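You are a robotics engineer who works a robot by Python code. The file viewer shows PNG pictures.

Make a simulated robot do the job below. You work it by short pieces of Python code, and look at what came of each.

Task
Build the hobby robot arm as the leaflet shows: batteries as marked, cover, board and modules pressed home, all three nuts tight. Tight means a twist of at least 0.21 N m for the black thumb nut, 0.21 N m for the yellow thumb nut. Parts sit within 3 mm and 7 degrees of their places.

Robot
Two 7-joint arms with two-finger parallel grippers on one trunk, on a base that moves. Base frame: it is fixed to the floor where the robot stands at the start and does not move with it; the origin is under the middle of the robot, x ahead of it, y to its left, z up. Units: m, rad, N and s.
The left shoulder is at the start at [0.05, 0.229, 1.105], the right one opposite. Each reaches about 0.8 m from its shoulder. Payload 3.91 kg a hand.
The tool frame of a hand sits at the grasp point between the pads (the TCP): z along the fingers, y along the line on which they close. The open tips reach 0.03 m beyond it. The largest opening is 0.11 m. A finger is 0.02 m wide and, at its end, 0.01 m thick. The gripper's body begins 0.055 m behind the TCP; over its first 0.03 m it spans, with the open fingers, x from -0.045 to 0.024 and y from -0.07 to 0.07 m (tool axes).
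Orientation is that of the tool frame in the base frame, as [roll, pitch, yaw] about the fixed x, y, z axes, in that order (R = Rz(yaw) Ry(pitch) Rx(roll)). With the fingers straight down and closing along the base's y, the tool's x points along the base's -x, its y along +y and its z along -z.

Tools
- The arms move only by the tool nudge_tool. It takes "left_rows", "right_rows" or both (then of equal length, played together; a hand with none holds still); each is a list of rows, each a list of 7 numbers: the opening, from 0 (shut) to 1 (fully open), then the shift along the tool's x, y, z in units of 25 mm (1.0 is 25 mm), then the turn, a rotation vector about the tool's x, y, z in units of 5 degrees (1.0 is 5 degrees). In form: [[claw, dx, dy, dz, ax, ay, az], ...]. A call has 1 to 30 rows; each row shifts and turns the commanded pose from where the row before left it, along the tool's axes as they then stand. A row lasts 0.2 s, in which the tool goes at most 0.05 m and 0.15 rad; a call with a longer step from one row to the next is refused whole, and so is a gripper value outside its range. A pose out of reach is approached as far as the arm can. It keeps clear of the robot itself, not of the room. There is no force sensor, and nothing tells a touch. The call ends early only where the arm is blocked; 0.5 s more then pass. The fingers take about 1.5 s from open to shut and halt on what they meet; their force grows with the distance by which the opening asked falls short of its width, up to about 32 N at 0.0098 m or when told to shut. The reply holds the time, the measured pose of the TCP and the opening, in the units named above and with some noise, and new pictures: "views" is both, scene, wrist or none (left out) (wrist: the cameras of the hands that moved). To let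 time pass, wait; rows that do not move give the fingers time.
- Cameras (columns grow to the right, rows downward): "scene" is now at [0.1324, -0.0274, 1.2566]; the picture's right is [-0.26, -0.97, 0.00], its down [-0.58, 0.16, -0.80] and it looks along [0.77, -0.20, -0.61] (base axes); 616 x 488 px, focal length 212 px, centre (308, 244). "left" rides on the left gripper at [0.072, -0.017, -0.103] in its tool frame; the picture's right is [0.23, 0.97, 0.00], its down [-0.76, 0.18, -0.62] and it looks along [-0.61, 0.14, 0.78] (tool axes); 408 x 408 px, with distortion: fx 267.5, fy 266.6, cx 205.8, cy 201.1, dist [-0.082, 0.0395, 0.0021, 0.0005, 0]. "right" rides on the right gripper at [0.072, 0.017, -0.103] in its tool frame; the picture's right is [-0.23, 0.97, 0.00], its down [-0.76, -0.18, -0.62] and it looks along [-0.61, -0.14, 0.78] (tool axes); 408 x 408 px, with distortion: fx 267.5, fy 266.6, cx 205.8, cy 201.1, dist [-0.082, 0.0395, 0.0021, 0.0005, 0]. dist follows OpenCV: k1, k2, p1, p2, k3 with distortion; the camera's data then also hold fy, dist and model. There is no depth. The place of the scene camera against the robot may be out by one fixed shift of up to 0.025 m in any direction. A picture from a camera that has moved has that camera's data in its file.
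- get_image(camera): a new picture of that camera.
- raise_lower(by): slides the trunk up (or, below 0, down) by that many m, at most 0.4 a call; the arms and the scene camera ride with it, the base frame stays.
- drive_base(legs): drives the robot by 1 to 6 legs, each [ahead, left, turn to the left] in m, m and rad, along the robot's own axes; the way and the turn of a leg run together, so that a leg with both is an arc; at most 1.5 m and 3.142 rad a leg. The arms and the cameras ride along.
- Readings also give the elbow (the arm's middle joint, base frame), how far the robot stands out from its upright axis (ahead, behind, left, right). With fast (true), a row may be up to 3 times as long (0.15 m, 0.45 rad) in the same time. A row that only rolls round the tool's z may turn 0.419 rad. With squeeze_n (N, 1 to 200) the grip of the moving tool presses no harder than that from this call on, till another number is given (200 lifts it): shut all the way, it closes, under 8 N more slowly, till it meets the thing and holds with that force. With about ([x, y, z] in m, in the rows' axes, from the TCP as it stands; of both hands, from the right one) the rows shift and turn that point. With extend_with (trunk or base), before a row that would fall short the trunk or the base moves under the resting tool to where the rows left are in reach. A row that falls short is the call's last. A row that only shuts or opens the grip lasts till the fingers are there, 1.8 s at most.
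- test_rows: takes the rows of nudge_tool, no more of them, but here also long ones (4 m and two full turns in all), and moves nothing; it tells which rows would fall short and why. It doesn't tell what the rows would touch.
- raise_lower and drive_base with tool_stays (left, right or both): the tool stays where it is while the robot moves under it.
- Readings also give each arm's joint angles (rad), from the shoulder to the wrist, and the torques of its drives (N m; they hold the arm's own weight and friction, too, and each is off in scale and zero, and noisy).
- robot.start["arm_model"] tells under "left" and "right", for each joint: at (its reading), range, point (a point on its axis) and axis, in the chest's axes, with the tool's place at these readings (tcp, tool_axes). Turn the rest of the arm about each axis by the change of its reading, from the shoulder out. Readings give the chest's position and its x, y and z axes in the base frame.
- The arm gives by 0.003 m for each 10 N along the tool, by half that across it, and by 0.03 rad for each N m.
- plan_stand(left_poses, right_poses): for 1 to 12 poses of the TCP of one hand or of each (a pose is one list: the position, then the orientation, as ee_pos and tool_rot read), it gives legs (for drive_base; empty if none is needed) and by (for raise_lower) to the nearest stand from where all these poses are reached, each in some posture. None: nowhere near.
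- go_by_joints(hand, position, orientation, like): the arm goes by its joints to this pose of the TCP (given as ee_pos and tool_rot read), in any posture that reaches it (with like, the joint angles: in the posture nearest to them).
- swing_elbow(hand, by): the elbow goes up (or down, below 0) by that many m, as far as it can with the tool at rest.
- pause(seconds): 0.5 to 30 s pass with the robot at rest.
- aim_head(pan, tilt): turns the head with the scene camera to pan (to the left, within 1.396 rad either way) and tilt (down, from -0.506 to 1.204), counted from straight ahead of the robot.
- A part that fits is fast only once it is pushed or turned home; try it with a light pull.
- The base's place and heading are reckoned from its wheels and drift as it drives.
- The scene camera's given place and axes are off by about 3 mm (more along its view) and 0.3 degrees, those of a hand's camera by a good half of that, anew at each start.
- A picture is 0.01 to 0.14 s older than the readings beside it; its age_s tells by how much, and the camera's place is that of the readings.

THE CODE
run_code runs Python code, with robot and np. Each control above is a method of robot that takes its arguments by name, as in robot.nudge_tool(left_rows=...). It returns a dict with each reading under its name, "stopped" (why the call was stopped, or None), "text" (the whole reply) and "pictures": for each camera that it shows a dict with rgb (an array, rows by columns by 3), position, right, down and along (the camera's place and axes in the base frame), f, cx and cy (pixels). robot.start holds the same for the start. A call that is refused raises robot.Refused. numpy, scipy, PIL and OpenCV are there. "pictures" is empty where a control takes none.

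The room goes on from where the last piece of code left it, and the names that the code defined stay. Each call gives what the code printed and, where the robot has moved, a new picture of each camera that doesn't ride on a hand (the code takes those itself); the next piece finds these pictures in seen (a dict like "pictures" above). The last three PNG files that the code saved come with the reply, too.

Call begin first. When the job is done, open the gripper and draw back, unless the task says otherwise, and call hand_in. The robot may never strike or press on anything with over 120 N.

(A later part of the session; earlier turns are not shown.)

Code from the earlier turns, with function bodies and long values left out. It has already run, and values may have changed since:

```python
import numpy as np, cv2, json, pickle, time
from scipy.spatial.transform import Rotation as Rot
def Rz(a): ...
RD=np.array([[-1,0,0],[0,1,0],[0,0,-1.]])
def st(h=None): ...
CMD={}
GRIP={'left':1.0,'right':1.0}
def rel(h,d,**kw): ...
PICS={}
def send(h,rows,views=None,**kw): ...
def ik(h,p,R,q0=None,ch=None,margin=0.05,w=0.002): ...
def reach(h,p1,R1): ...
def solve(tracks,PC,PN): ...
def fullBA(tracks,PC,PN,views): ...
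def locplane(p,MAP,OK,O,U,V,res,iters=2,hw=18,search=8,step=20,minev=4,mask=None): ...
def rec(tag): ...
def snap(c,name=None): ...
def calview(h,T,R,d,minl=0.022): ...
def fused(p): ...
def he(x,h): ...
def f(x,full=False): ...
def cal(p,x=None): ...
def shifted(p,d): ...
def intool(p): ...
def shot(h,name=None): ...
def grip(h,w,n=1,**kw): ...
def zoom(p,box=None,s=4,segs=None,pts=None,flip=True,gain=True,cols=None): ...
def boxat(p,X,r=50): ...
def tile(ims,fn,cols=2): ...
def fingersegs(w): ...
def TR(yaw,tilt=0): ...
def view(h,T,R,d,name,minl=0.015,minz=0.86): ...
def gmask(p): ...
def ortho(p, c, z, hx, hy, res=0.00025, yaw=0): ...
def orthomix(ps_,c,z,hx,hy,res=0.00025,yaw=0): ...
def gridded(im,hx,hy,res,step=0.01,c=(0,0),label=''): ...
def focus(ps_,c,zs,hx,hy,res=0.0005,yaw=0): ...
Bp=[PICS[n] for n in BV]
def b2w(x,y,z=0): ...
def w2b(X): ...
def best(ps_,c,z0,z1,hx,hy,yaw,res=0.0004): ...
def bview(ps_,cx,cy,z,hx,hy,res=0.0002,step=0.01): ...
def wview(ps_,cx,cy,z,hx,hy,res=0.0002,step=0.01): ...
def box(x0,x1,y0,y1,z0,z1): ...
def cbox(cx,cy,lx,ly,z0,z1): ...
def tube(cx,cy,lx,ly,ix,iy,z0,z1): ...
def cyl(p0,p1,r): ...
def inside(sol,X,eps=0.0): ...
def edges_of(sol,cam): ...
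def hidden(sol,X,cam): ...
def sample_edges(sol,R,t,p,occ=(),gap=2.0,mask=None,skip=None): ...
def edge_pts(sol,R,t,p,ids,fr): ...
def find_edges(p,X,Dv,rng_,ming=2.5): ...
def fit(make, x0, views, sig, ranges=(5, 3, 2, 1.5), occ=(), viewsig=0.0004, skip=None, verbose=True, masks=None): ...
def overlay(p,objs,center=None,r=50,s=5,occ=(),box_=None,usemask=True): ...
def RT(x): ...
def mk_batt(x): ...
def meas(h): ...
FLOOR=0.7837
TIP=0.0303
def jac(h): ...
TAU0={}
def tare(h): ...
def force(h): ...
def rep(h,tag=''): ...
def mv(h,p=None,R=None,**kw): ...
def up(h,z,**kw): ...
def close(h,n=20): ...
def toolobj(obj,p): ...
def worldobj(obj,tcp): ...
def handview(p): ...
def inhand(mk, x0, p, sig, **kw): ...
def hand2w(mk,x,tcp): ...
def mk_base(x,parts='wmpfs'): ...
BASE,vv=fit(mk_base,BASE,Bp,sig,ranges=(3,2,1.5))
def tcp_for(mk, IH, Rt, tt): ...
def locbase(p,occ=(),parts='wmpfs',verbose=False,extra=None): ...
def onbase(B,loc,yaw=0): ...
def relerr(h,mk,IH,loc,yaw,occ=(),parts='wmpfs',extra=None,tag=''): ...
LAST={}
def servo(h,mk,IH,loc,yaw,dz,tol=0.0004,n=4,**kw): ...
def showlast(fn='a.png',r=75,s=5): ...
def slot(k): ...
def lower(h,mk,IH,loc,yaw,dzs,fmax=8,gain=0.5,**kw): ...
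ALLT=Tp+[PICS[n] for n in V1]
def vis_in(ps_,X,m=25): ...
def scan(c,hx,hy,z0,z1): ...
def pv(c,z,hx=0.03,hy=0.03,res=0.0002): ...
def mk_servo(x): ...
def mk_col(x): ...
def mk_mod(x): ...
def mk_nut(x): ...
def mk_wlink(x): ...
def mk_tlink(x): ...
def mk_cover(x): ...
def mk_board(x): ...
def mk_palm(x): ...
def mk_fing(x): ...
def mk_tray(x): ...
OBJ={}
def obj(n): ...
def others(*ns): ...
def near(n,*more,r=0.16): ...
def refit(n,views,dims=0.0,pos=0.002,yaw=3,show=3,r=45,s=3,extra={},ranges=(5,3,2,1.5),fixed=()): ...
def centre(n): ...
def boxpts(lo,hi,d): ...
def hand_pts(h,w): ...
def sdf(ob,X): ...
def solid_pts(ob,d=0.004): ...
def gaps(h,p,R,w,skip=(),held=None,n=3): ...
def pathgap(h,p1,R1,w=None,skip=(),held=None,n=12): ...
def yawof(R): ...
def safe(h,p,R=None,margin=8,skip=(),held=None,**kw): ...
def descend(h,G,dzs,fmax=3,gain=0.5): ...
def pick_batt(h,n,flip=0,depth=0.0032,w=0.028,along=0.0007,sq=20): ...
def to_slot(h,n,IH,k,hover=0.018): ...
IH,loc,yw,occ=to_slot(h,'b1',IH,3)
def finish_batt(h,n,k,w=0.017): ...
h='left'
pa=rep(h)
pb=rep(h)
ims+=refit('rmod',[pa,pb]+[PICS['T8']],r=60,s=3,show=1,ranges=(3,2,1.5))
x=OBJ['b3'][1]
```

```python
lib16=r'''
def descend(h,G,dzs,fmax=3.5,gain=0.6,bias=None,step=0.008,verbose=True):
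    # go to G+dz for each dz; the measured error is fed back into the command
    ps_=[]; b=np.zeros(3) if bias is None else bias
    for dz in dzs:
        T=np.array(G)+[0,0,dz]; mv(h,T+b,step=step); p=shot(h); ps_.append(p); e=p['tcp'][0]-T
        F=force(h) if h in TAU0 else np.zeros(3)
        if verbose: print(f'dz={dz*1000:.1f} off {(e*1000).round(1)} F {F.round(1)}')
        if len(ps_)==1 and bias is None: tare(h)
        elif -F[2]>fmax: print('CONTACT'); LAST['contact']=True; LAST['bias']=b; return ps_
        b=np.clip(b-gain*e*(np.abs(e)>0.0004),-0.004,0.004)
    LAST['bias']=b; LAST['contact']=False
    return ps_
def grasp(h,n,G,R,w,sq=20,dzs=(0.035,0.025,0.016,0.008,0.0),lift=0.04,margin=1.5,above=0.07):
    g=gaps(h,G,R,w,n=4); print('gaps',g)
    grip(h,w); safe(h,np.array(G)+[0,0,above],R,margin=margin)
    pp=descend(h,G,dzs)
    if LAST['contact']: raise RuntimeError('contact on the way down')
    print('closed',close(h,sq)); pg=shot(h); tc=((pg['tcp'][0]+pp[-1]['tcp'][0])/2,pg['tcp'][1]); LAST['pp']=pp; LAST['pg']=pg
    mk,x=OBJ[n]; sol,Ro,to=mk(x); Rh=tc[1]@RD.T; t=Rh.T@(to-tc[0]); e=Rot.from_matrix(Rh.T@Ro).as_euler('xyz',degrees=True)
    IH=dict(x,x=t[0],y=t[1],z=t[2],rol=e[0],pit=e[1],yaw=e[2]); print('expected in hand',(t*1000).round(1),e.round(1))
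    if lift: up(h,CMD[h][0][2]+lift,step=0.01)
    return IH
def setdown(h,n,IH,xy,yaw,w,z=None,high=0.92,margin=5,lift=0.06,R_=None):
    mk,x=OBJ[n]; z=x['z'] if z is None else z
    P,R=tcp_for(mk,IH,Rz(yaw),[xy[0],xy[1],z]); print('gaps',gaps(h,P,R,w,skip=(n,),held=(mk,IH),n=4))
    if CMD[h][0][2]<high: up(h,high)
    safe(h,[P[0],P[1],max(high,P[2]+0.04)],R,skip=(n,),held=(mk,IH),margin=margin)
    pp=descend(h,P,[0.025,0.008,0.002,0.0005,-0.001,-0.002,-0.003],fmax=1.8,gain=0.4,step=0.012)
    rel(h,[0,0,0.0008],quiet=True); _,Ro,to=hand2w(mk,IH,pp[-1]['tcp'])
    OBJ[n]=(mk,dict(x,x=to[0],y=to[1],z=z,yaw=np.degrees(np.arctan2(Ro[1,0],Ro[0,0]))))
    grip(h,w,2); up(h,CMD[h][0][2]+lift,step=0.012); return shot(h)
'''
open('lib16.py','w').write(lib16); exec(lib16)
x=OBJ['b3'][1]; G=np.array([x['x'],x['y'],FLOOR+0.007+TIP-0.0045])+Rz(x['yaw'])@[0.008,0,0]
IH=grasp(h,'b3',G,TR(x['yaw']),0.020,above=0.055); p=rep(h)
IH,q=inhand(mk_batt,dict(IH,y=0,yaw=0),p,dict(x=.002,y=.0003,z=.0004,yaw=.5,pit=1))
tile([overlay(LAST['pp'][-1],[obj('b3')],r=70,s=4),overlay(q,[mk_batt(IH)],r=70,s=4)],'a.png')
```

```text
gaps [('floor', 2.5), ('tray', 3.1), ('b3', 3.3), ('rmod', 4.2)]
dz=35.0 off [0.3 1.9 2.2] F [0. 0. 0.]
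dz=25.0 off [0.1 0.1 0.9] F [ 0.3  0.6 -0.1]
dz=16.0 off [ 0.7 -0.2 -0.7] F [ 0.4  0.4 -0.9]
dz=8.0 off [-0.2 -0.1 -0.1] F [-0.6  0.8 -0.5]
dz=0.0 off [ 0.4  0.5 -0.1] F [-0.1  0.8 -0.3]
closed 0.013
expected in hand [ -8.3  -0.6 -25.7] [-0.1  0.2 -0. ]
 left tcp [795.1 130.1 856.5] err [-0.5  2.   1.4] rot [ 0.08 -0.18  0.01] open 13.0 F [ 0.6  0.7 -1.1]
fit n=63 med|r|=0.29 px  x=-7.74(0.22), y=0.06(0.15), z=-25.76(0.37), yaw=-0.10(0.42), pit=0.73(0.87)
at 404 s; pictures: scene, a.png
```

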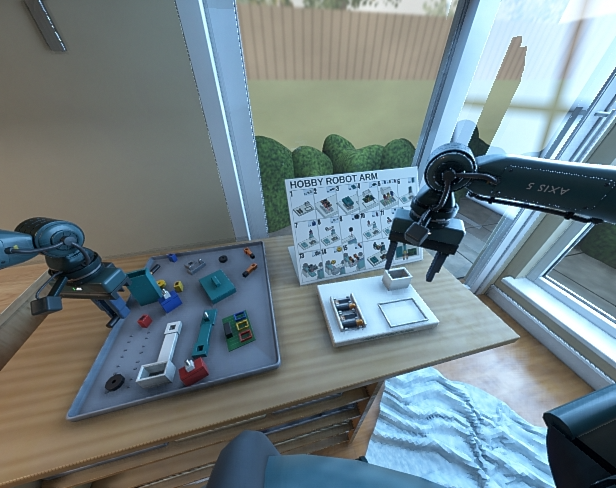

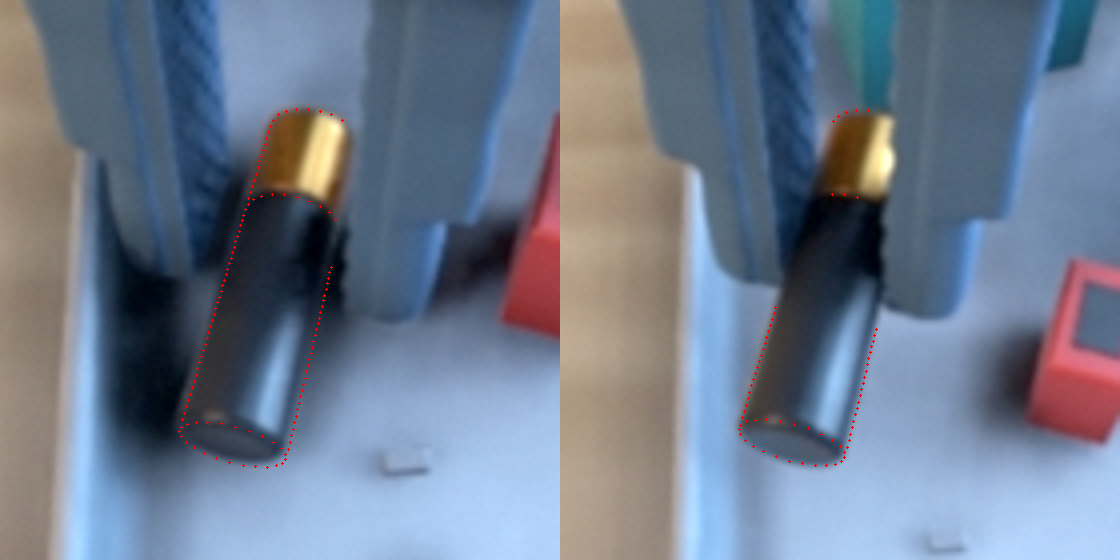

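```python
up(h,0.935)
safe(h,[0.78,0.0,0.935],TR(60),skip=('b3',),held=(mk_batt,IH))
p=setdown(h,'b3',dict(IH,pit=0,rol=0),(0.805,-0.163),137,0.026)
tile(refit('b3',[p],r=60,s=4,show=1),'a.png',1)
up(h,0.95); safe(h,[0.76,0.08,0.99],TR(20))
```

```text
gaps [('floor', 0.2), ('board', 19.2), ('tray', 22.0), ('cover', 24.6)]
dz=25.0 off [0.8 2.9 0.2] F [2.  2.6 1.9]
dz=8.0 off [1.6 1.2 0.3] F [-0.6  0.1  1.8]
dz=2.0 off [ 2.1 -0.4  0.3] F [-0.3 -0.1 -0.7]
dz=0.5 off [-0.  -0.5 -0.3] F [-0.5  0.   0.2]
dz=-1.0 off [ 1.2 -0.4  0.3] F [-0.5 -0.1  0.4]
dz=-2.0 off [-0.   0.   1.3] F [-1.7  0.9 -0.8]
dz=-3.0 off [0.  0.  2.2] F [-0.8  0.1 -2.6]
CONTACT
b3 1 fit n=116 med|r|=0.17 px  x=805.22(0.43), y=-162.09(0.41), yaw=137.28(0.40)
at 425 s; pictures: scene, a.png
```

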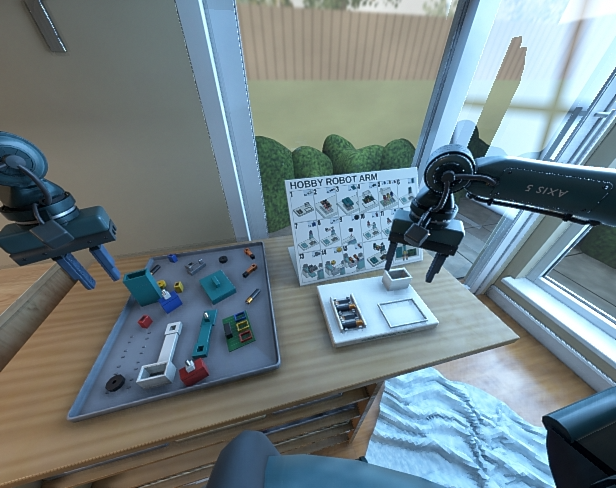

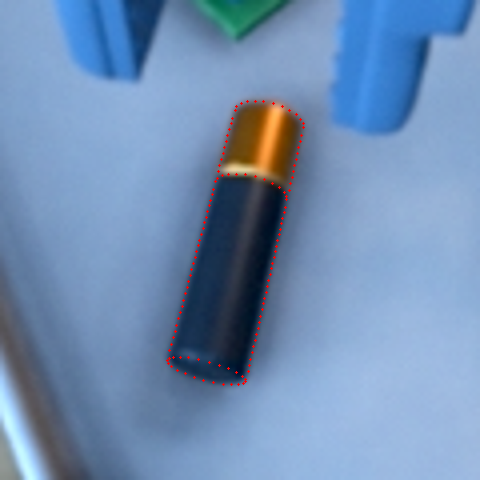

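```python
h='right'; grip(h,0.05); x=OBJ['b3'][1]
safe(h,[x['x'],x['y'],0.93],TR(-43)); pa=rep(h); mv(h,[x['x'],x['y'],0.865]); pb=rep(h)
ims=refit('b3',[pa,pb],r=45,s=4,show=2)
IH,im=pick_batt(h,'b3',flip=180,depth=0.0028); tile(ims+[im],'b.png',3)
IH,loc,yw,occ=to_slot(h,'b3',IH,2); relerr(h,mk_batt,IH,loc,yw,occ=occ); showlast()
```

```text
right tcp [ 805.3 -161.5  930.8] err [0.1 0.6 0.8] rot [-0.31  0.16  0.05] open 50.3 F [ 1.9 -2.   5.8]
 right tcp [ 804.8 -160.3  862.2] err [-0.4  1.8 -2.8] rot [-0.33  0.17  0.09] open 50.3 F [ 1.1 -1.6  6.4]
b3 2 fit n=219 med|r|=0.37 px  x=804.67(0.31), y=-162.24(0.31), yaw=137.78(0.41)
[('floor', 4.2), ('b3', 7.2), ('tray', 17.8)]
dz=12.0 off [ 0.1 -0.  -1.7] F [-0.4  0.2 -0. ]
dz=0.0 off [-0.1  0.3  0.2] F [-0.1  0.1 -0.1]
closed 0.0128
 right tcp [ 804.  -161.5  818.5] err [-0.2  0.3 -0.7] rot [-0.28  0.12  0.16] open 12.8 F [-0.4 -0.1  0.6]
 right tcp [ 803.6 -161.6  847.4] err [-0.6  0.2 -1.8] rot [-0.28  0.14  0.11] open 12.8 F [-0.7 -0.2  1.7]
fit n=54 med|r|=0.32 px  x=1.84(0.24), y=0.00(0.15), z=-27.79(0.29), yaw=180.29(0.37), pit=-0.00(0.45)
 part-target mm [ 0.97  0.46 17.39] deg [-0.02 -0.05  0.24] | base d 0.0 -0.6 -0.2 -0.01 | tcp-cmd [ 1.  -0.2 -0.8] F [-0.9  1.4 -3.3]
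fit n=59 med|r|=0.29 px  x=1.92(0.18), y=0.06(0.13), z=-27.82(0.20), yaw=180.29(0.32), pit=-0.02(0.46)
 part-target mm [ 1.03  0.4  17.36] deg [-0.   -0.05  0.23] | base d 0.0 -0.6 -0.2 -0.01 | tcp-cmd [ 1.  -0.2 -0.8] F [-0.9  1.4 -3.3]
at 441 s; pictures: scene, b.png, a.png
```

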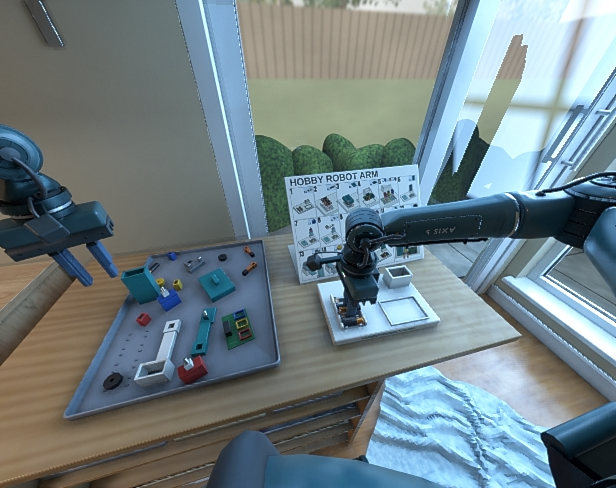

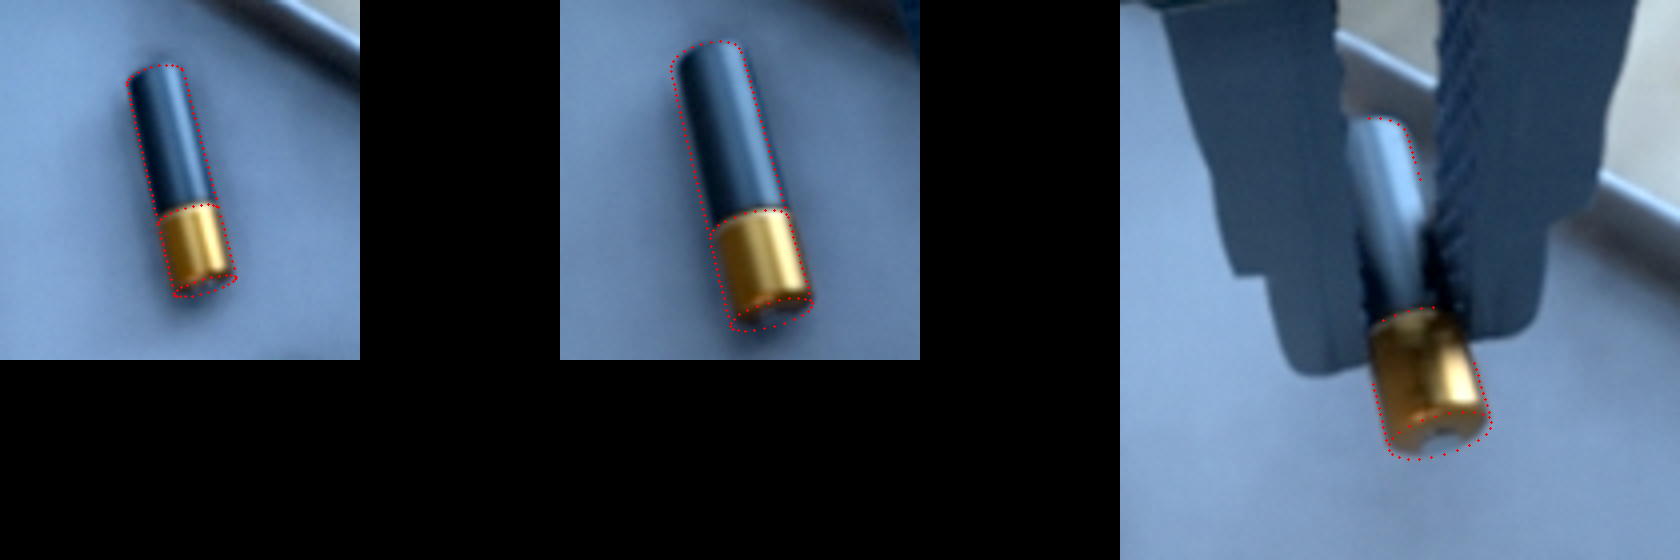

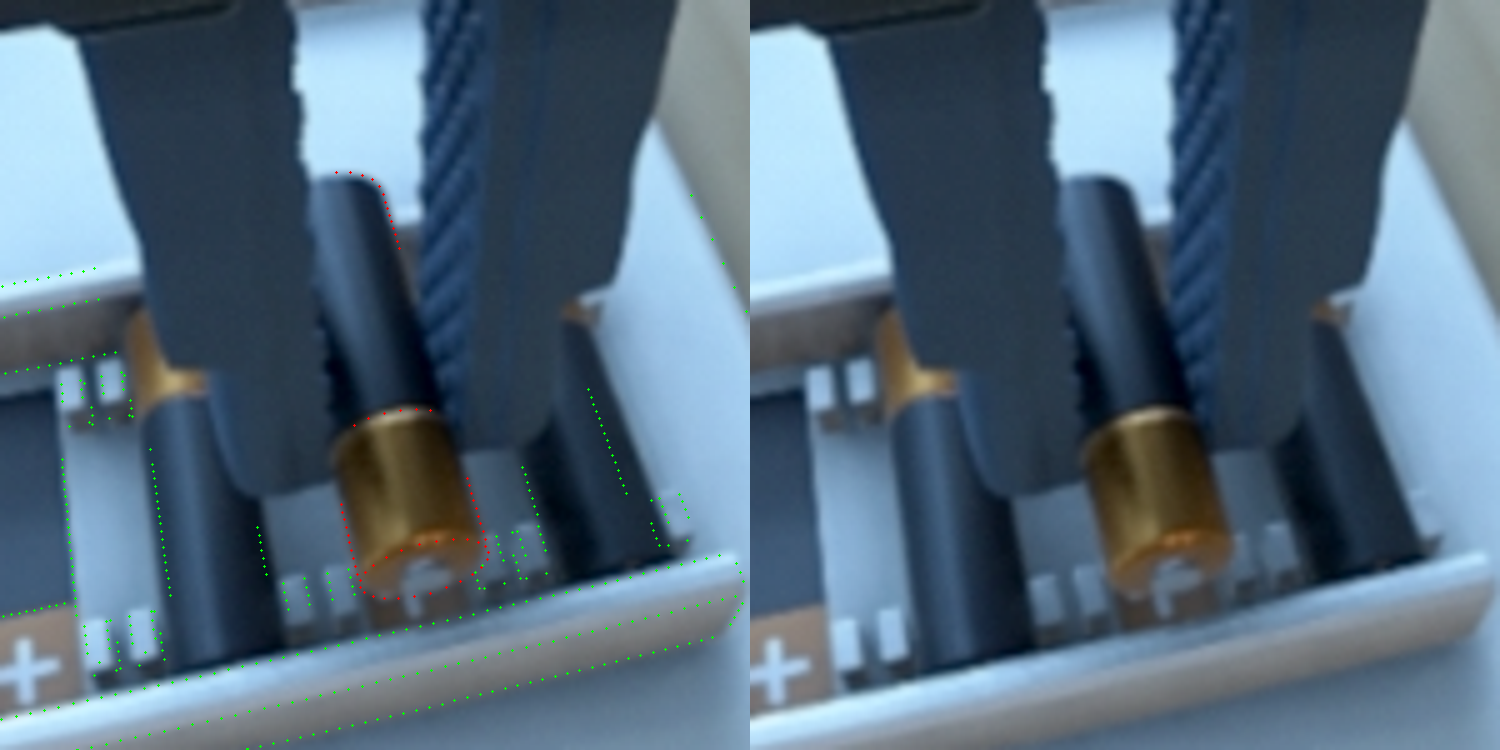

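```python
lower(h,mk_batt,IH,loc,yw,[0.013,0.010,0.008,0.006,0.0045,0.003],fmax=2.2,occ=occ); showlast()
```

```text
part-target mm [ 1.04  0.4  17.38] deg [-0.   -0.05  0.24] | base d 0.0 -0.6 -0.2 -0.01 | tcp-cmd [ 1.  -0.2 -0.8] F [-0.9  1.4 -3.3]
dz=13.0 part-target mm [-0.35 -0.4  13.34] deg [ 0.04 -0.03  0.28] | base d -0.2 0.2 -0.5 -0.03 | tcp-cmd [-0.1  0.1 -0.7] F [ 0.7  0.2 -0.9]
dz=10.0 part-target mm [-0.54  0.2  10.61] deg [ 0.11 -0.02  0.28] | base d -0.8 0.4 -0.0 0.00 | tcp-cmd [-1.   0.6  0. ] F [ 0.7 -1.8 -0.4]
dz=8.0 part-target mm [0.5  0.24 8.73] deg [ 0.06 -0.04  0.26] | base d -0.1 0.2 0.1 0.01 | tcp-cmd [0.4 0.4 0.3] F [ 0.7 -0.9 -0.6]
dz=6.0 part-target mm [0.63 0.18 6.42] deg [-0.03 -0.04  0.22] | base d -1.3 0.3 -0.3 0.00 | tcp-cmd [-0.4  0.5 -0.4] F [ 0.6 -0.5 -0.5]
dz=4.5 part-target mm [-0.3  0.3  5.5] deg [ 0.01 -0.03  0.26] | base d -1.2 -0.2 0.2 -0.00 | tcp-cmd [-0.9  0.1  0.6] F [ 0.2  0.1 -0.3]
dz=3.0 part-target mm [0.06 0.18 3.66] deg [-0.   -0.05  0.2 ] | base d -0.3 0.6 -0.3 0.00 | tcp-cmd [ 0.4  1.  -0.3] F [ 0.3 -0.4 -2.3]
at 444 s; pictures: scene, a.png
```

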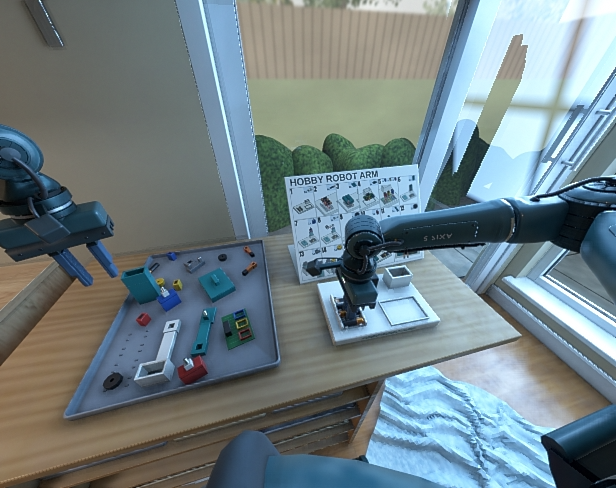

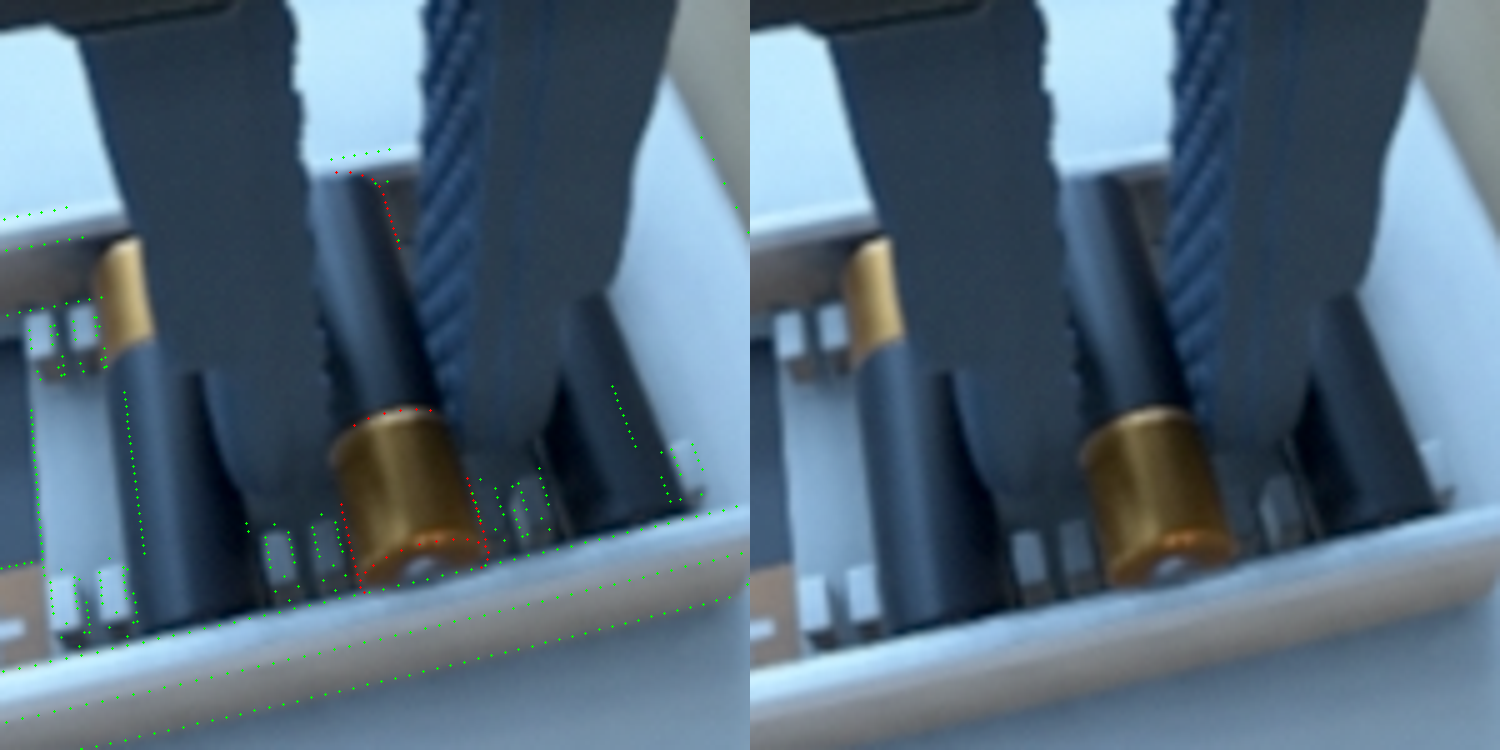

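```python
rel(h,[0,0,0.0035],quiet=True,hold=1); relerr(h,mk_batt,IH,loc,yw,occ=occ)
finish_batt(h,'b3',2,w=0.016)
def press(h,xy,ztop,R,fmax=10,over=0.008,w=0.0,hold=2):
    grip(h,w); G=np.array([xy[0],xy[1],ztop+TIP]); safe(h,G+[0,0,0.02],R,margin=3)
    pp=descend(h,G,[0.008,0.003],verbose=False); b=LAST['bias']; tare(h); dz=0.0
    while dz>-over-1e-6:
        mv(h,G+b+[0,0,dz],step=0.004); p=shot(h); F=force(h); print(f'cmd {dz*1000:.1f} tip {(p["tcp"][0][2]-TIP)*1000:.1f} F {F.round(1)}')
        if -F[2]>fmax: break
        dz-=0.0015
    send(h,[[GRIP[h],0,0,0,0,0,0]]*hold); up(h,G[2]+0.03,step=0.01); return p
x=OBJ['b3'][1]; press(h,(x['x'],x['y']),0.818,CMD[h][1],fmax=7);
```

```text
part-target mm [-0.33  0.17  6.35] deg [0.05 0.07 0.19] | base d -0.0 0.5 -0.3 0.01 | tcp-cmd [ 0.3  0.9 -1.1] F [ 0.  -0.6  1.4]
open 0.0177
 right tcp [ 668.7 -381.   872.7] err [-0.   1.7 -2.3] rot [0.1  0.26 0.17] open 69.5 F [0.4 0.1 0.7]
fit n=676 med|r|=0.26 px  x=693.41(0.11), y=-462.10(0.06), z=-1.24(0.14), yaw=-3.63(0.06)
fit n=106 med|r|=0.23 px  x=668.35(0.18), y=-383.34(0.50), z=810.16(1.04), yaw=86.73(0.46), pit=1.11(1.21)
slot [ 668.5614 -383.5227  809.9314]
cmd 0.0 tip 817.3 F [-0.1 -0.3 -0.1]
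cmd -1.5 tip 817.0 F [-0.7 -0.1 -0.5]
cmd -3.0 tip 816.8 F [ 1.1  0.8 -5.7]
cmd -4.5 tip 816.7 F [ 0.7  0.7 -6.1]
cmd -6.0 tip 817.1 F [  0.5   1.5 -10.3]
at 457 s; pictures: scene, a.png
```

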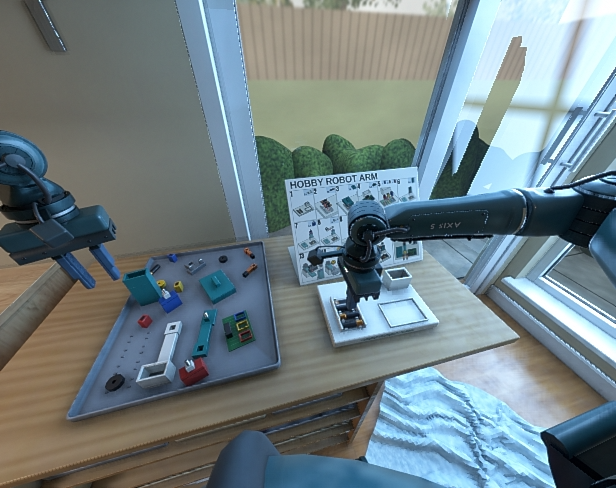

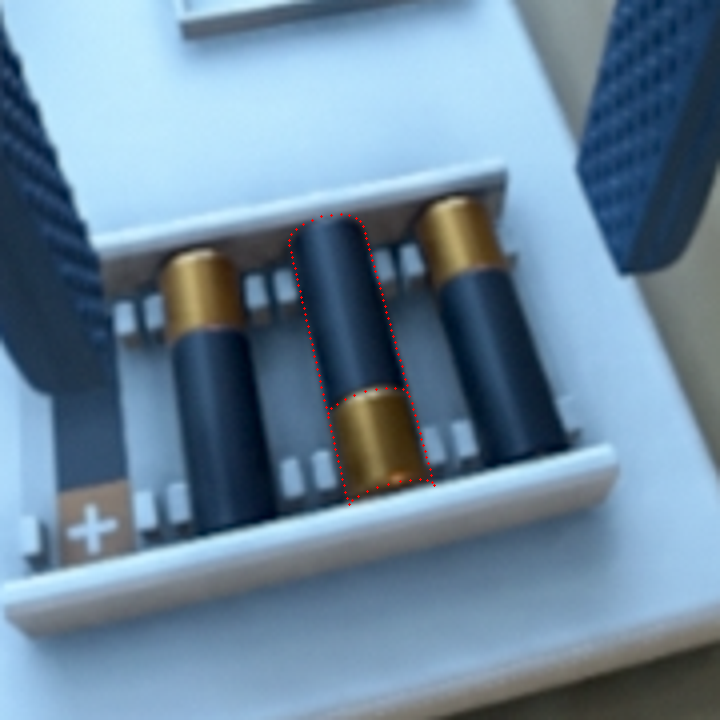

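```python
safe('right',[0.66,-0.50,0.96],TR(-40))
def tgrasp(c,yaw,tilt,back):
    # c: point between the pads that lies 'back' behind the tips
    R=TR(yaw,tilt); return np.array(c)-R@[0,0,TIP-back],R
QL=[1.9,0.6,-1.9,0.6,-1.3,1.0,-2.2]
def ikok(h,P,R):
    q0=np.array(QL); q0[6]=np.clip(-2.2+np.radians((yawof(R)+60)%360-60)*(1 if h=='left' else -1),-2.9,2.9)
    q,e,a=ik(h,P,R,q0=q0,w=0.0005); return e<0.001 and a<0.01,q
x=OBJ['b4'][1]
for flip,sg in((180,-1),(0,1)):
    for tilt in (20,25,30,35):
        for al in (0,-0.006,-0.010):
            c=np.array([x['x'],x['y'],x['z']])+Rz(x['yaw'])@[al,0,0]
            back=(0.0055-0.01*np.sin(np.radians(tilt)))/np.cos(np.radians(tilt))
            back=0.004; P,R=tgrasp(c,x['yaw']-flip,sg*tilt,back); ok,q=ikok('left',P,R)
            print(flip,tilt,al,ok,round(q[3],2),gaps('left',P,R,0.021,n=4))
```

```text
180 20 0 False 0.94 [('tray', -1.7), ('col', -0.9), ('floor', -0.2), ('b4', 3.7)]
180 20 -0.006 False 0.92 [('col', -1.5), ('tray', -0.2), ('floor', -0.2), ('b4', 3.7)]
180 20 -0.01 False 0.91 [('col', -0.6), ('floor', -0.2), ('tray', 1.1), ('b4', 3.7)]
180 25 0 False 0.98 [('tray', -1.7), ('floor', -0.9), ('col', -0.1), ('b4', 3.7)]
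180 25 -0.006 False 0.96 [('col', -1.6), ('floor', -0.9), ('tray', -0.4), ('b4', 3.7)]
180 25 -0.01 False 0.94 [('col', -1.4), ('floor', -0.9), ('tray', -0.3), ('b4', 3.7)]
180 30 0 False 1.02 [('tray', -1.7), ('floor', -1.5), ('col', -0.7), ('b4', 3.7)]
180 30 -0.006 False 0.99 [('col', -1.5), ('floor', -1.5), ('tray', -1.1), ('b4', 3.7)]
180 30 -0.01 False 0.98 [('floor', -1.5), ('col', -1.3), ('tray', -0.9), ('b4', 3.7)]
180 35 0 False 1.05 [('floor', -2.0), ('col', -1.9), ('tray', -1.7), ('b4', 3.7)]
180 35 -0.006 False 1.03 [('floor', -2.0), ('tray', -1.5), ('col', -1.3), ('b4', 3.7)]
180 35 -0.01 False 1.01 [('floor', -2.0), ('col', -1.6), ('tray', -1.0), ('b4', 3.7)]
0 20 0 False 0.13 [('tray', -1.7), ('col', -1.4), ('floor', -0.2), ('b4', 3.7)]
0 20 -0.006 False 0.13 [('tray', -0.2), ('floor', -0.2), ('col', 2.1), ('b4', 3.7)]
0 20 -0.01 False 0.13 [('floor', -0.2), ('tray', 1.1), ('b4', 3.7), ('col', 5.5)]
0 25 0 True 0.42 [('col', -1.8), ('tray', -1.7), ('floor', -0.9), ('b4', 3.7)]
0 25 -0.006 True 0.27 [('col', -2.1), ('floor', -0.9), ('tray', -0.4), ('b4', 3.7)]
0 25 -0.01 True 0.13 [('col', -1.0), ('floor', -0.9), ('tray', -0.3), ('b4', 3.7)]
0 30 0 True 0.61 [('col', -5.0), ('tray', -1.7), ('floor', -1.5), ('b4', 3.7)]
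0 30 -0.006 True 0.54 [('col', -1.8), ('floor', -1.5), ('tray', -1.1), ('b4', 3.7)]
0 30 -0.01 True 0.49 [('col', -1.6), ('floor', -1.5), ('tray', -0.9), ('b4', 3.7)]
0 35 0 True 0.73 [('col', -8.5), ('floor', -2.0), ('tray', -1.7), ('b4', 3.7)]
0 35 -0.006 True 0.68 [('col', -7.1), ('floor', -2.0), ('tray', -1.5), ('b4', 3.7)]
0 35 -0.01 True 0.64 [('col', -3.7), ('floor', -2.0), ('tray', -1.0), ('b4', 3.7)]
at 459 s; pictures: scene
```

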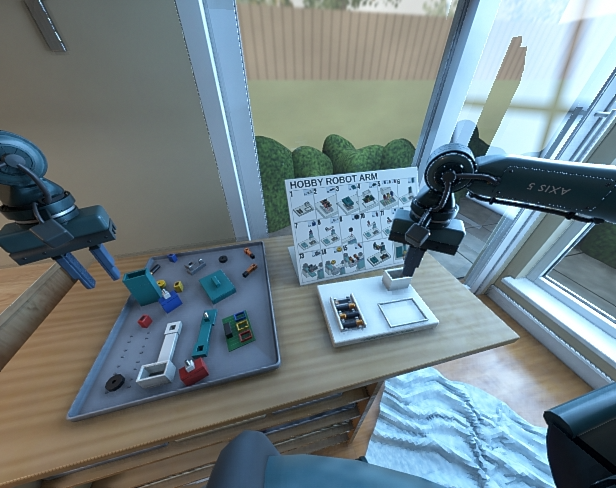

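```python
def ikok(h,P,R):
    best_=None
    for j7 in(-2.3,0,2.3):
        q0=np.array(QL); q0[6]=j7; q,e,a=ik(h,P,R,q0=q0,w=0.0003)
        if e<0.001 and a<0.01: return True,q
    return False,q
def lowest(P,R): return (P+np.array([[x,0,TIP] for x in(-.01,.01)])@R.T)[:,2].min()
def tgrasp(c,yaw,tilt,clear=0.0018):
    # the tool axis passes through c; the lowest tip corner stays 'clear' above the floor
    R=TR(yaw,tilt); P=np.array(c,float)-R@[0,0,TIP]; P=P+R[:,2]*(lowest(P,R)-FLOOR-clear)/(-R[2,2]); return P,R
for n,loc,yaws,w in [('b4',[-0.008,0,0],[0],.021),('bmod',[0,0,.016],[90,180],.03),('nut2',[0,0,.007],[170],.04),('palm',[0.0,0,.008],[0,-90],.04),('palm',[0.025,0,.008],[-90],.035),('fing1',[.02,0,.007],[0],.025),('fing2',[.02,0,.007],[0],.025),('ynut',[0,0,.007],[170],.04)]:
    sol,Ro,to=obj(n); c=Ro@loc+to
    for yw in yaws:
      for h in ('left','right'):
        for tilt in range(0,56,5):
            P,R=tgrasp(c,OBJ[n][1]['yaw']+yw,tilt); ok,q=ikok(h,P,R)
            if ok and q[3]>0.3: print(n,h,round(yawof(R)),tilt,q.round(2),gaps(h,P,R,w,skip=('col',),n=3)); break
        if n in('b4','bmod','ynut'): break
```

```text
b4 left 157 30 [ 1.46  0.49 -1.97  0.55 -0.96  0.78 -0.53] [('tray', -0.4), ('floor', 1.8), ('b4', 3.7)]
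nut2 left 170 20 [ 1.45 -0.01 -2.02  0.34 -1.24  0.97  0.18] [('floor', 1.8), ('nut2', 6.9), ('palm', 15.2)]
palm left -135 30 [ 1.49  0.04 -2.19  0.47 -1.58  1.07  1.38] [('palm', -0.8), ('floor', 1.8), ('ymod', 34.4)]
palm left 135 25 [ 1.41  0.25 -1.83  0.34 -1.01  1.01 -0.83] [('palm', -5.6), ('floor', 1.8), ('bmod', 30.6)]
palm left 135 20 [ 1.47  0.28 -1.95  0.52 -1.04  1.   -0.65] [('palm', -3.4), ('floor', 1.8), ('cover', 32.8)]
fing1 left -154 55 [ 1.13 -0.3  -1.18  0.38 -0.05 -1.09 -1.65] [('leaflet', -48.5), ('floor', 1.8), ('tray', 5.7)]
fing1 right -154 40 [ 1.42 -0.09 -1.98  0.55 -1.52  0.56  0.31] [('floor', 1.8), ('fing1', 6.8), ('tray', 11.7)]
fing2 left 137 5 [ 1.46 -0.16 -1.98  0.31 -1.2   1.26 -0.31] [('floor', 1.8), ('fing2', 5.1), ('tray', 23.1)]
ynut left 170 0 [ 1.48  0.27 -2.03  0.38 -1.15  1.32 -0.1 ] [('floor', 1.8), ('ynut', 6.3), ('ymod', 16.9)]
at 459 s; pictures: none, as the robot has not moved
```

```python
print('table',best(Bp+[PICS['A0'],PICS['A1'],PICS['A3']],(0.59,-0.46),0.77,0.79,0.03,0.08,0),best(Bp+ALLT,(0.70,-0.27),0.77,0.79,0.08,0.04,0))
h='left'; grip(h,0.07); x=OBJ['col'][1]; print(x)
safe(h,[0.86,0.10,0.945],TR(30)); pa=rep(h)
safe(h,[x['x'],x['y'],0.935],TR(x['yaw'])); pb=rep(h)
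tile(refit('col',[pa,pb,PICS['T6'],PICS['T8']],dims=0.0007,r=80,s=3.5,show=2,ranges=(3,2,1.5)),'a.png')
```

```text
<string>:22: RuntimeWarning: overflow encountered in cast
table (0.79, 0.21) (0.7867, 0.45)
{'x': np.float64(0.8690305475563803), 'y': np.float64(0.1026445142661607), 'z': 0.7837, 'yaw': np.float64(100.11537322033574), 'lx': np.float64(0.04875101924806542), 'ly': np.float64(0.028409979652279194), 'h': np.float64(0.09608008343266898), 't': np.float64(0.004257459944164579), 'hf': np.float64(0.0658654659986907)}
 left tcp [862.  101.9 946.5] err [2.  1.9 1.5] rot [ 0.04 -0.01  0.05] open 70.3 F [-0.5 -2.3  0.1]
 left tcp [869.5 103.6 937.2] err [0.5 0.9 2.2] rot [-0.09 -0.09  0.14] open 70.3 F [-0.7 -1.4 -0. ]
col 4 fit n=950 med|r|=0.26 px  x=868.71(0.22), y=102.72(0.24), yaw=100.30(0.17), lx=48.83(0.14), ly=28.72(0.14), h=95.97(0.26), t=4.34(0.07), hf=66.02(0.68)
at 464 s; pictures: scene, a.png
```

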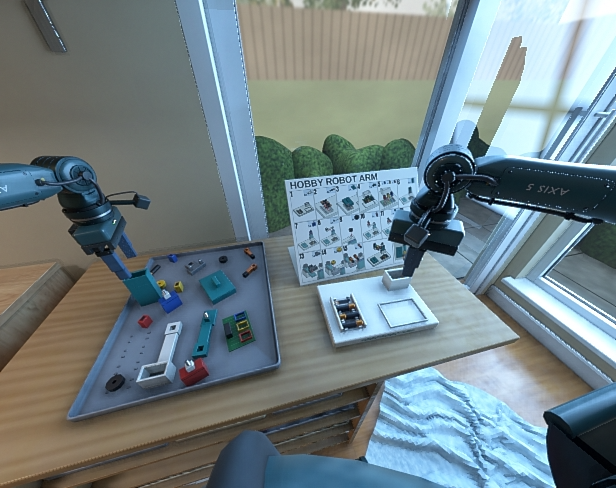

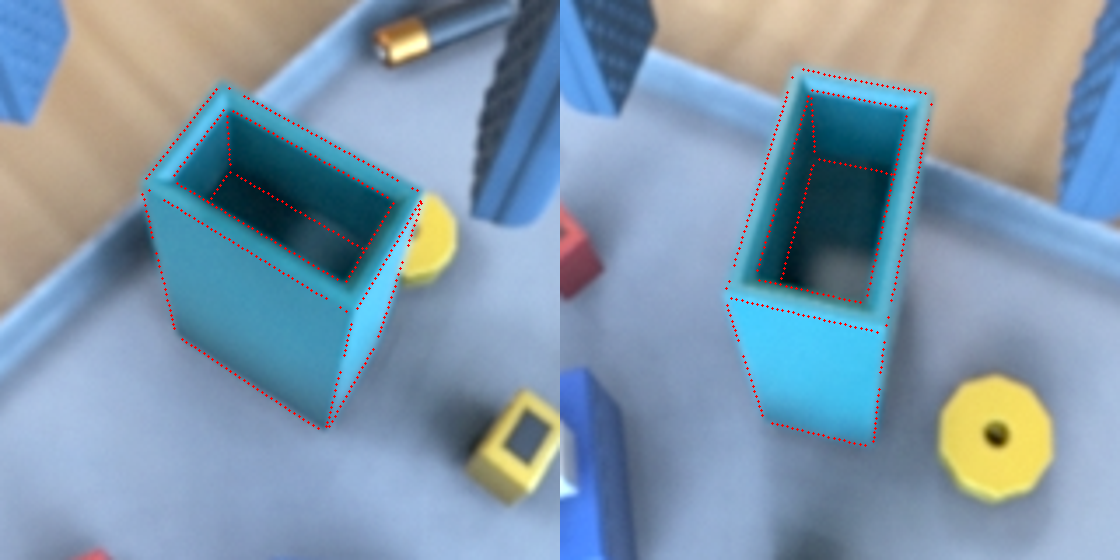

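```python
lib17=r'''
def setdown(h,n,IH,xy,yaw,w,z=None,high=0.92,margin=5,lift=0.06,dzs=(0.025,0.008,0.002,0.0005,-0.001,-0.002,-0.003,-0.004),fmax=2.0):
    mk,x=OBJ[n]; z=x['z'] if z is None else z
    P,R=tcp_for(mk,IH,Rz(yaw),[xy[0],xy[1],z]); print('gaps',gaps(h,P,R,w,skip=(n,),held=(mk,IH),n=4))
    if CMD[h][0][2]<high: up(h,high)
    safe(h,[P[0],P[1],max(high,P[2]+0.04)],R,skip=(n,),held=(mk,IH),margin=margin)
    pp=descend(h,P,dzs,fmax=fmax,gain=0.3,step=0.012)
    if not LAST['contact']: raise RuntimeError('no touch-down felt')
    rel(h,[0,0,0.001],quiet=True); _,Ro,to=hand2w(mk,IH,pp[-1]['tcp']); print('set down at',to)
    OBJ[n]=(mk,{**x,'x':to[0],'y':to[1],'z':z,'pit':0,'rol':0,'yaw':np.degrees(np.arctan2(Ro[1,0],Ro[0,0]))}); LAST['to']=to
    grip(h,w,2); up(h,CMD[h][0][2]+lift,step=0.012); return shot(h)
'''
open('lib17.py','w').write(lib17); exec(lib17)
x=OBJ['col'][1]; G=np.array([x['x'],x['y'],FLOOR+x['h']+0.0003])
IH=grasp(h,'col',G,TR(x['yaw']),0.044,sq=20,dzs=(0.04,0.03,0.015,0.0),above=0.05,lift=0.03)
up(h,0.985); p=rep(h)
IH,q=inhand(mk_col,dict(IH,y=0),p,dict(x=.001,y=.0003,z=.0004,yaw=.5,pit=1))
p=setdown(h,'col',dict(IH,pit=0,rol=0),(0.625,-0.268),86.3,0.05,z=0.7805,high=0.985,dzs=(0.03,0.012,0.006,0.004,0.002,0.0005,-0.001,-0.0025,-0.004,-0.0055,-0.007))
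tile([overlay(q,[mk_col(IH)],r=80,s=3.5),overlay(p,[obj('col')],r=80,s=3.5,center=centre('col'))],'a.png')
```

```text
gaps [('col', 7.6), ('bservo', 37.9), ('ynut', 54.3), ('rmod', 56.1)]
dz=40.0 off [0.7 2.  0.9] F [ 0.2 -1.1  0.8]
dz=30.0 off [ 0.4 -0.1  0.6] F [-0.2 -0.2 -1.1]
dz=15.0 off [0.4 0.6 0.3] F [ 0.2  0.1 -1.4]
dz=0.0 off [ 0.3  0.8 -0.2] F [-0.5 -0.1 -1. ]
closed 0.0287
expected in hand [ -0.5   0.6 -96. ] [ 0.1 -0.1 -0.1]
 left tcp [870.5 103.8 986.2] err [2.5 2.7 1.2] rot [-0.11 -0.12  0.04] open 28.7 F [ 0.  -0.6 -1.1]
fit n=176 med|r|=0.16 px  x=0.12(0.18), y=0.31(0.08), z=-95.99(0.24), yaw=-0.16(0.23), pit=-0.98(0.13)
gaps [('floor', -3.2), ('tray', 33.4), ('base', 37.0), ('b1', 63.8)]
dz=30.0 off [1.7 1.8 0.5] F [-0.3  0.5 -0.8]
dz=12.0 off [2.  1.1 0.4] F [ 0.2  0.3 -0.5]
dz=6.0 off [ 2.1  1.3 -0.7] F [-0.1  0.  -0.9]
dz=4.0 off [ 1.  -0.4 -0.1] F [ 0.1 -0.6 -1.2]
dz=2.0 off [ 0.2 -0.2  0.6] F [-0.2 -0.5 -1.3]
dz=0.5 off [0.4 0.9 0.6] F [-0.2 -0.2 -1. ]
dz=-1.0 off [-0.2  0.2  1.1] F [ 0.3 -0.9 -3.3]
CONTACT
set down at [ 0.6253 -0.2676  0.7806]
at 484 s; pictures: scene, a.png
```

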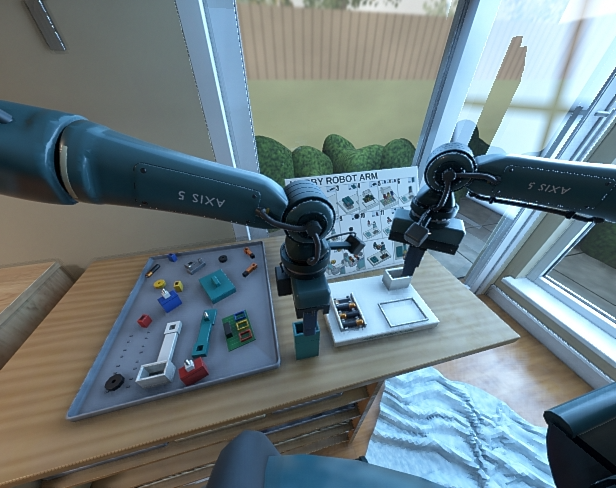

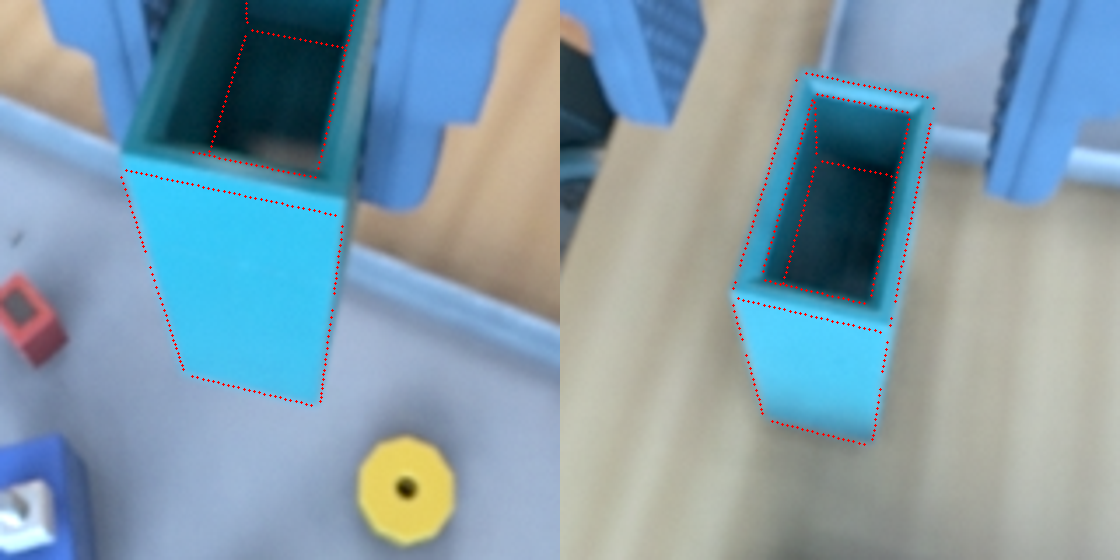

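```python
TABLE=0.7806
up(h,0.97); grip(h,0.06)
safe(h,[0.80,0.05,0.96],TR(140,10))
safe(h,[0.945,0.135,0.89],TR(156.5,30)); pa=rep(h)
safe(h,[0.955,0.14,0.855],TR(156.5,30)); pb=rep(h); st(h)
ims=refit('b4',[pa,pb],r=60,s=4,show=2,ranges=(5,3,2,1.5))
tile([overlay(p,[obj('b4'),obj('tray')],r=60,s=5) for p in LAST['vv']],'a.png')
x=OBJ['b4'][1]
for al in (-0.008,-0.012,-0.015):
    c=np.array([x['x'],x['y'],x['z']])+Rz(x['yaw'])@[al,0,0]; P,R=tgrasp(c,x['yaw'],30); print(al,reach(h,P,R),gaps(h,P,R,0.020))
```

```text
left tcp [945.2 136.2 891.5] err [0.2 1.2 1.5] rot [ 0.28  0.01 -0.08] open 59.5 F [ 3.7 -2.   0.1]
 left tcp [956.5 141.9 856.6] err [1.5 1.9 1.6] rot [ 0.19  0.02 -0.13] open 59.5 F [ 1.6 -1.1  2. ]
left pos [0.956, 0.1417, 0.8572] rot [-179.8  -29.9  -23.8] open 0.0595 q [1.573, 0.644, -1.972, 0.834, -1.114, 0.778, -0.356]
b4 2 fit n=200 med|r|=0.26 px  x=983.39(0.30), y=132.14(0.30), yaw=157.18(0.41)
-0.008 True [('tray', -1.1), ('floor', 1.8), ('b4', 3.2)]
-0.012 True [('tray', -0.2), ('floor', 1.8), ('b4', 3.2)]
-0.015 True [('tray', 0.9), ('floor', 1.8), ('b4', 3.2)]
at 491 s; pictures: scene, a.png
```

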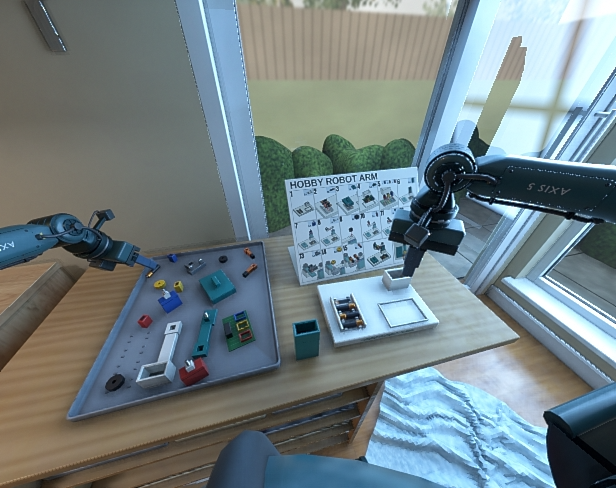

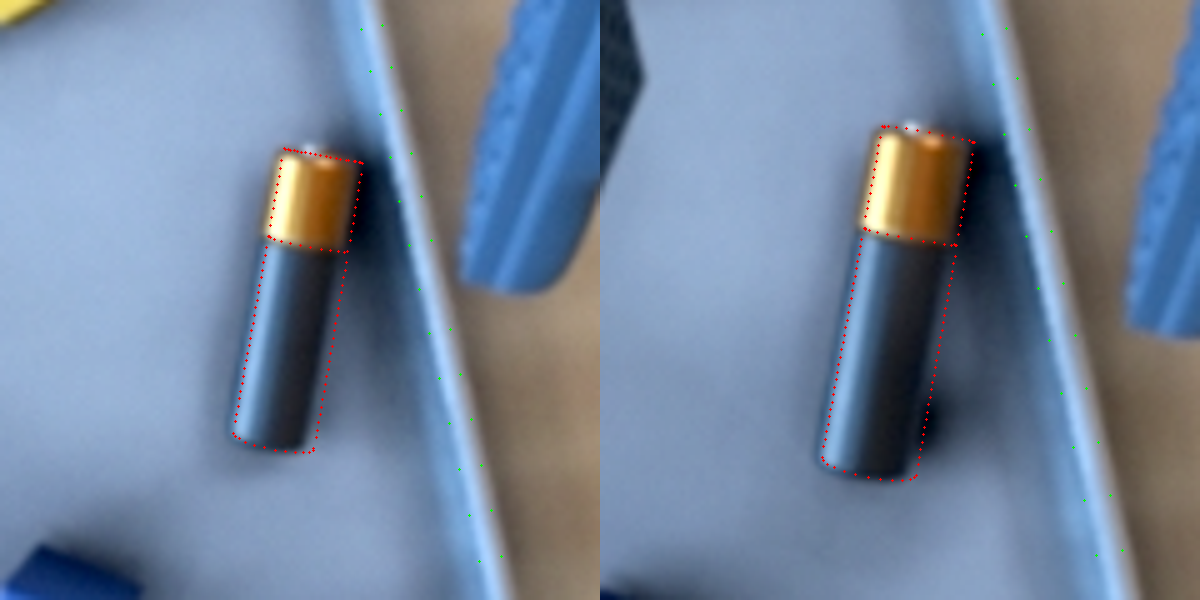

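```python
OBJ['b4'][1].update(y=0.1313,x=0.9831); x=OBJ['b4'][1]
c=np.array([x['x'],x['y'],x['z']])+Rz(x['yaw'])@[-0.015,0,0]; P,R=tgrasp(c,x['yaw'],30,clear=0.0016)
IH=grasp(h,'b4',P,R,0.020,sq=20,above=0.045,lift=0.05); p=rep(h)
IH2,q=inhand(mk_batt,dict(IH,y=0),p,dict(x=.001,y=.0003,z=.0005,pit=1))
tile([overlay(LAST['pp'][-1],[obj('b4')],r=70,s=4),overlay(q,[mk_batt(IH2)],r=70,s=4)],'a.png')
```

```text
gaps [('tray', 1.4), ('floor', 1.6), ('b4', 3.2), ('bmod', 30.2)]
dz=35.0 off [1.6 1.6 2.7] F [ 1.4 -1.2  3. ]
dz=25.0 off [0.6 1.3 1.3] F [-0.1  0.1 -0.5]
dz=16.0 off [ 0.1 -0.2 -0.9] F [-0.1  0.5  0.3]
dz=8.0 off [-0.3  0.   0.6] F [-1.2  0.4  0.5]
dz=0.0 off [-1.   0.7 -0.2] F [-0.8  1.  -0.2]
closed 0.0125
expected in hand [ 11.8   0.5 -22.7] [  0.3 -30.   -0.1]
 left tcp [983.  131.6 865.6] err [1.2 2.1 1.3] rot [ 0.21 -0.13  0.09] open 12.5 F [-1.   0.4  0.7]
fit n=28 med|r|=0.21 px  x=11.77(0.35), y=0.07(0.17), z=-22.59(0.44), pit=-29.97(0.98)
at 500 s; pictures: scene, a.png
```

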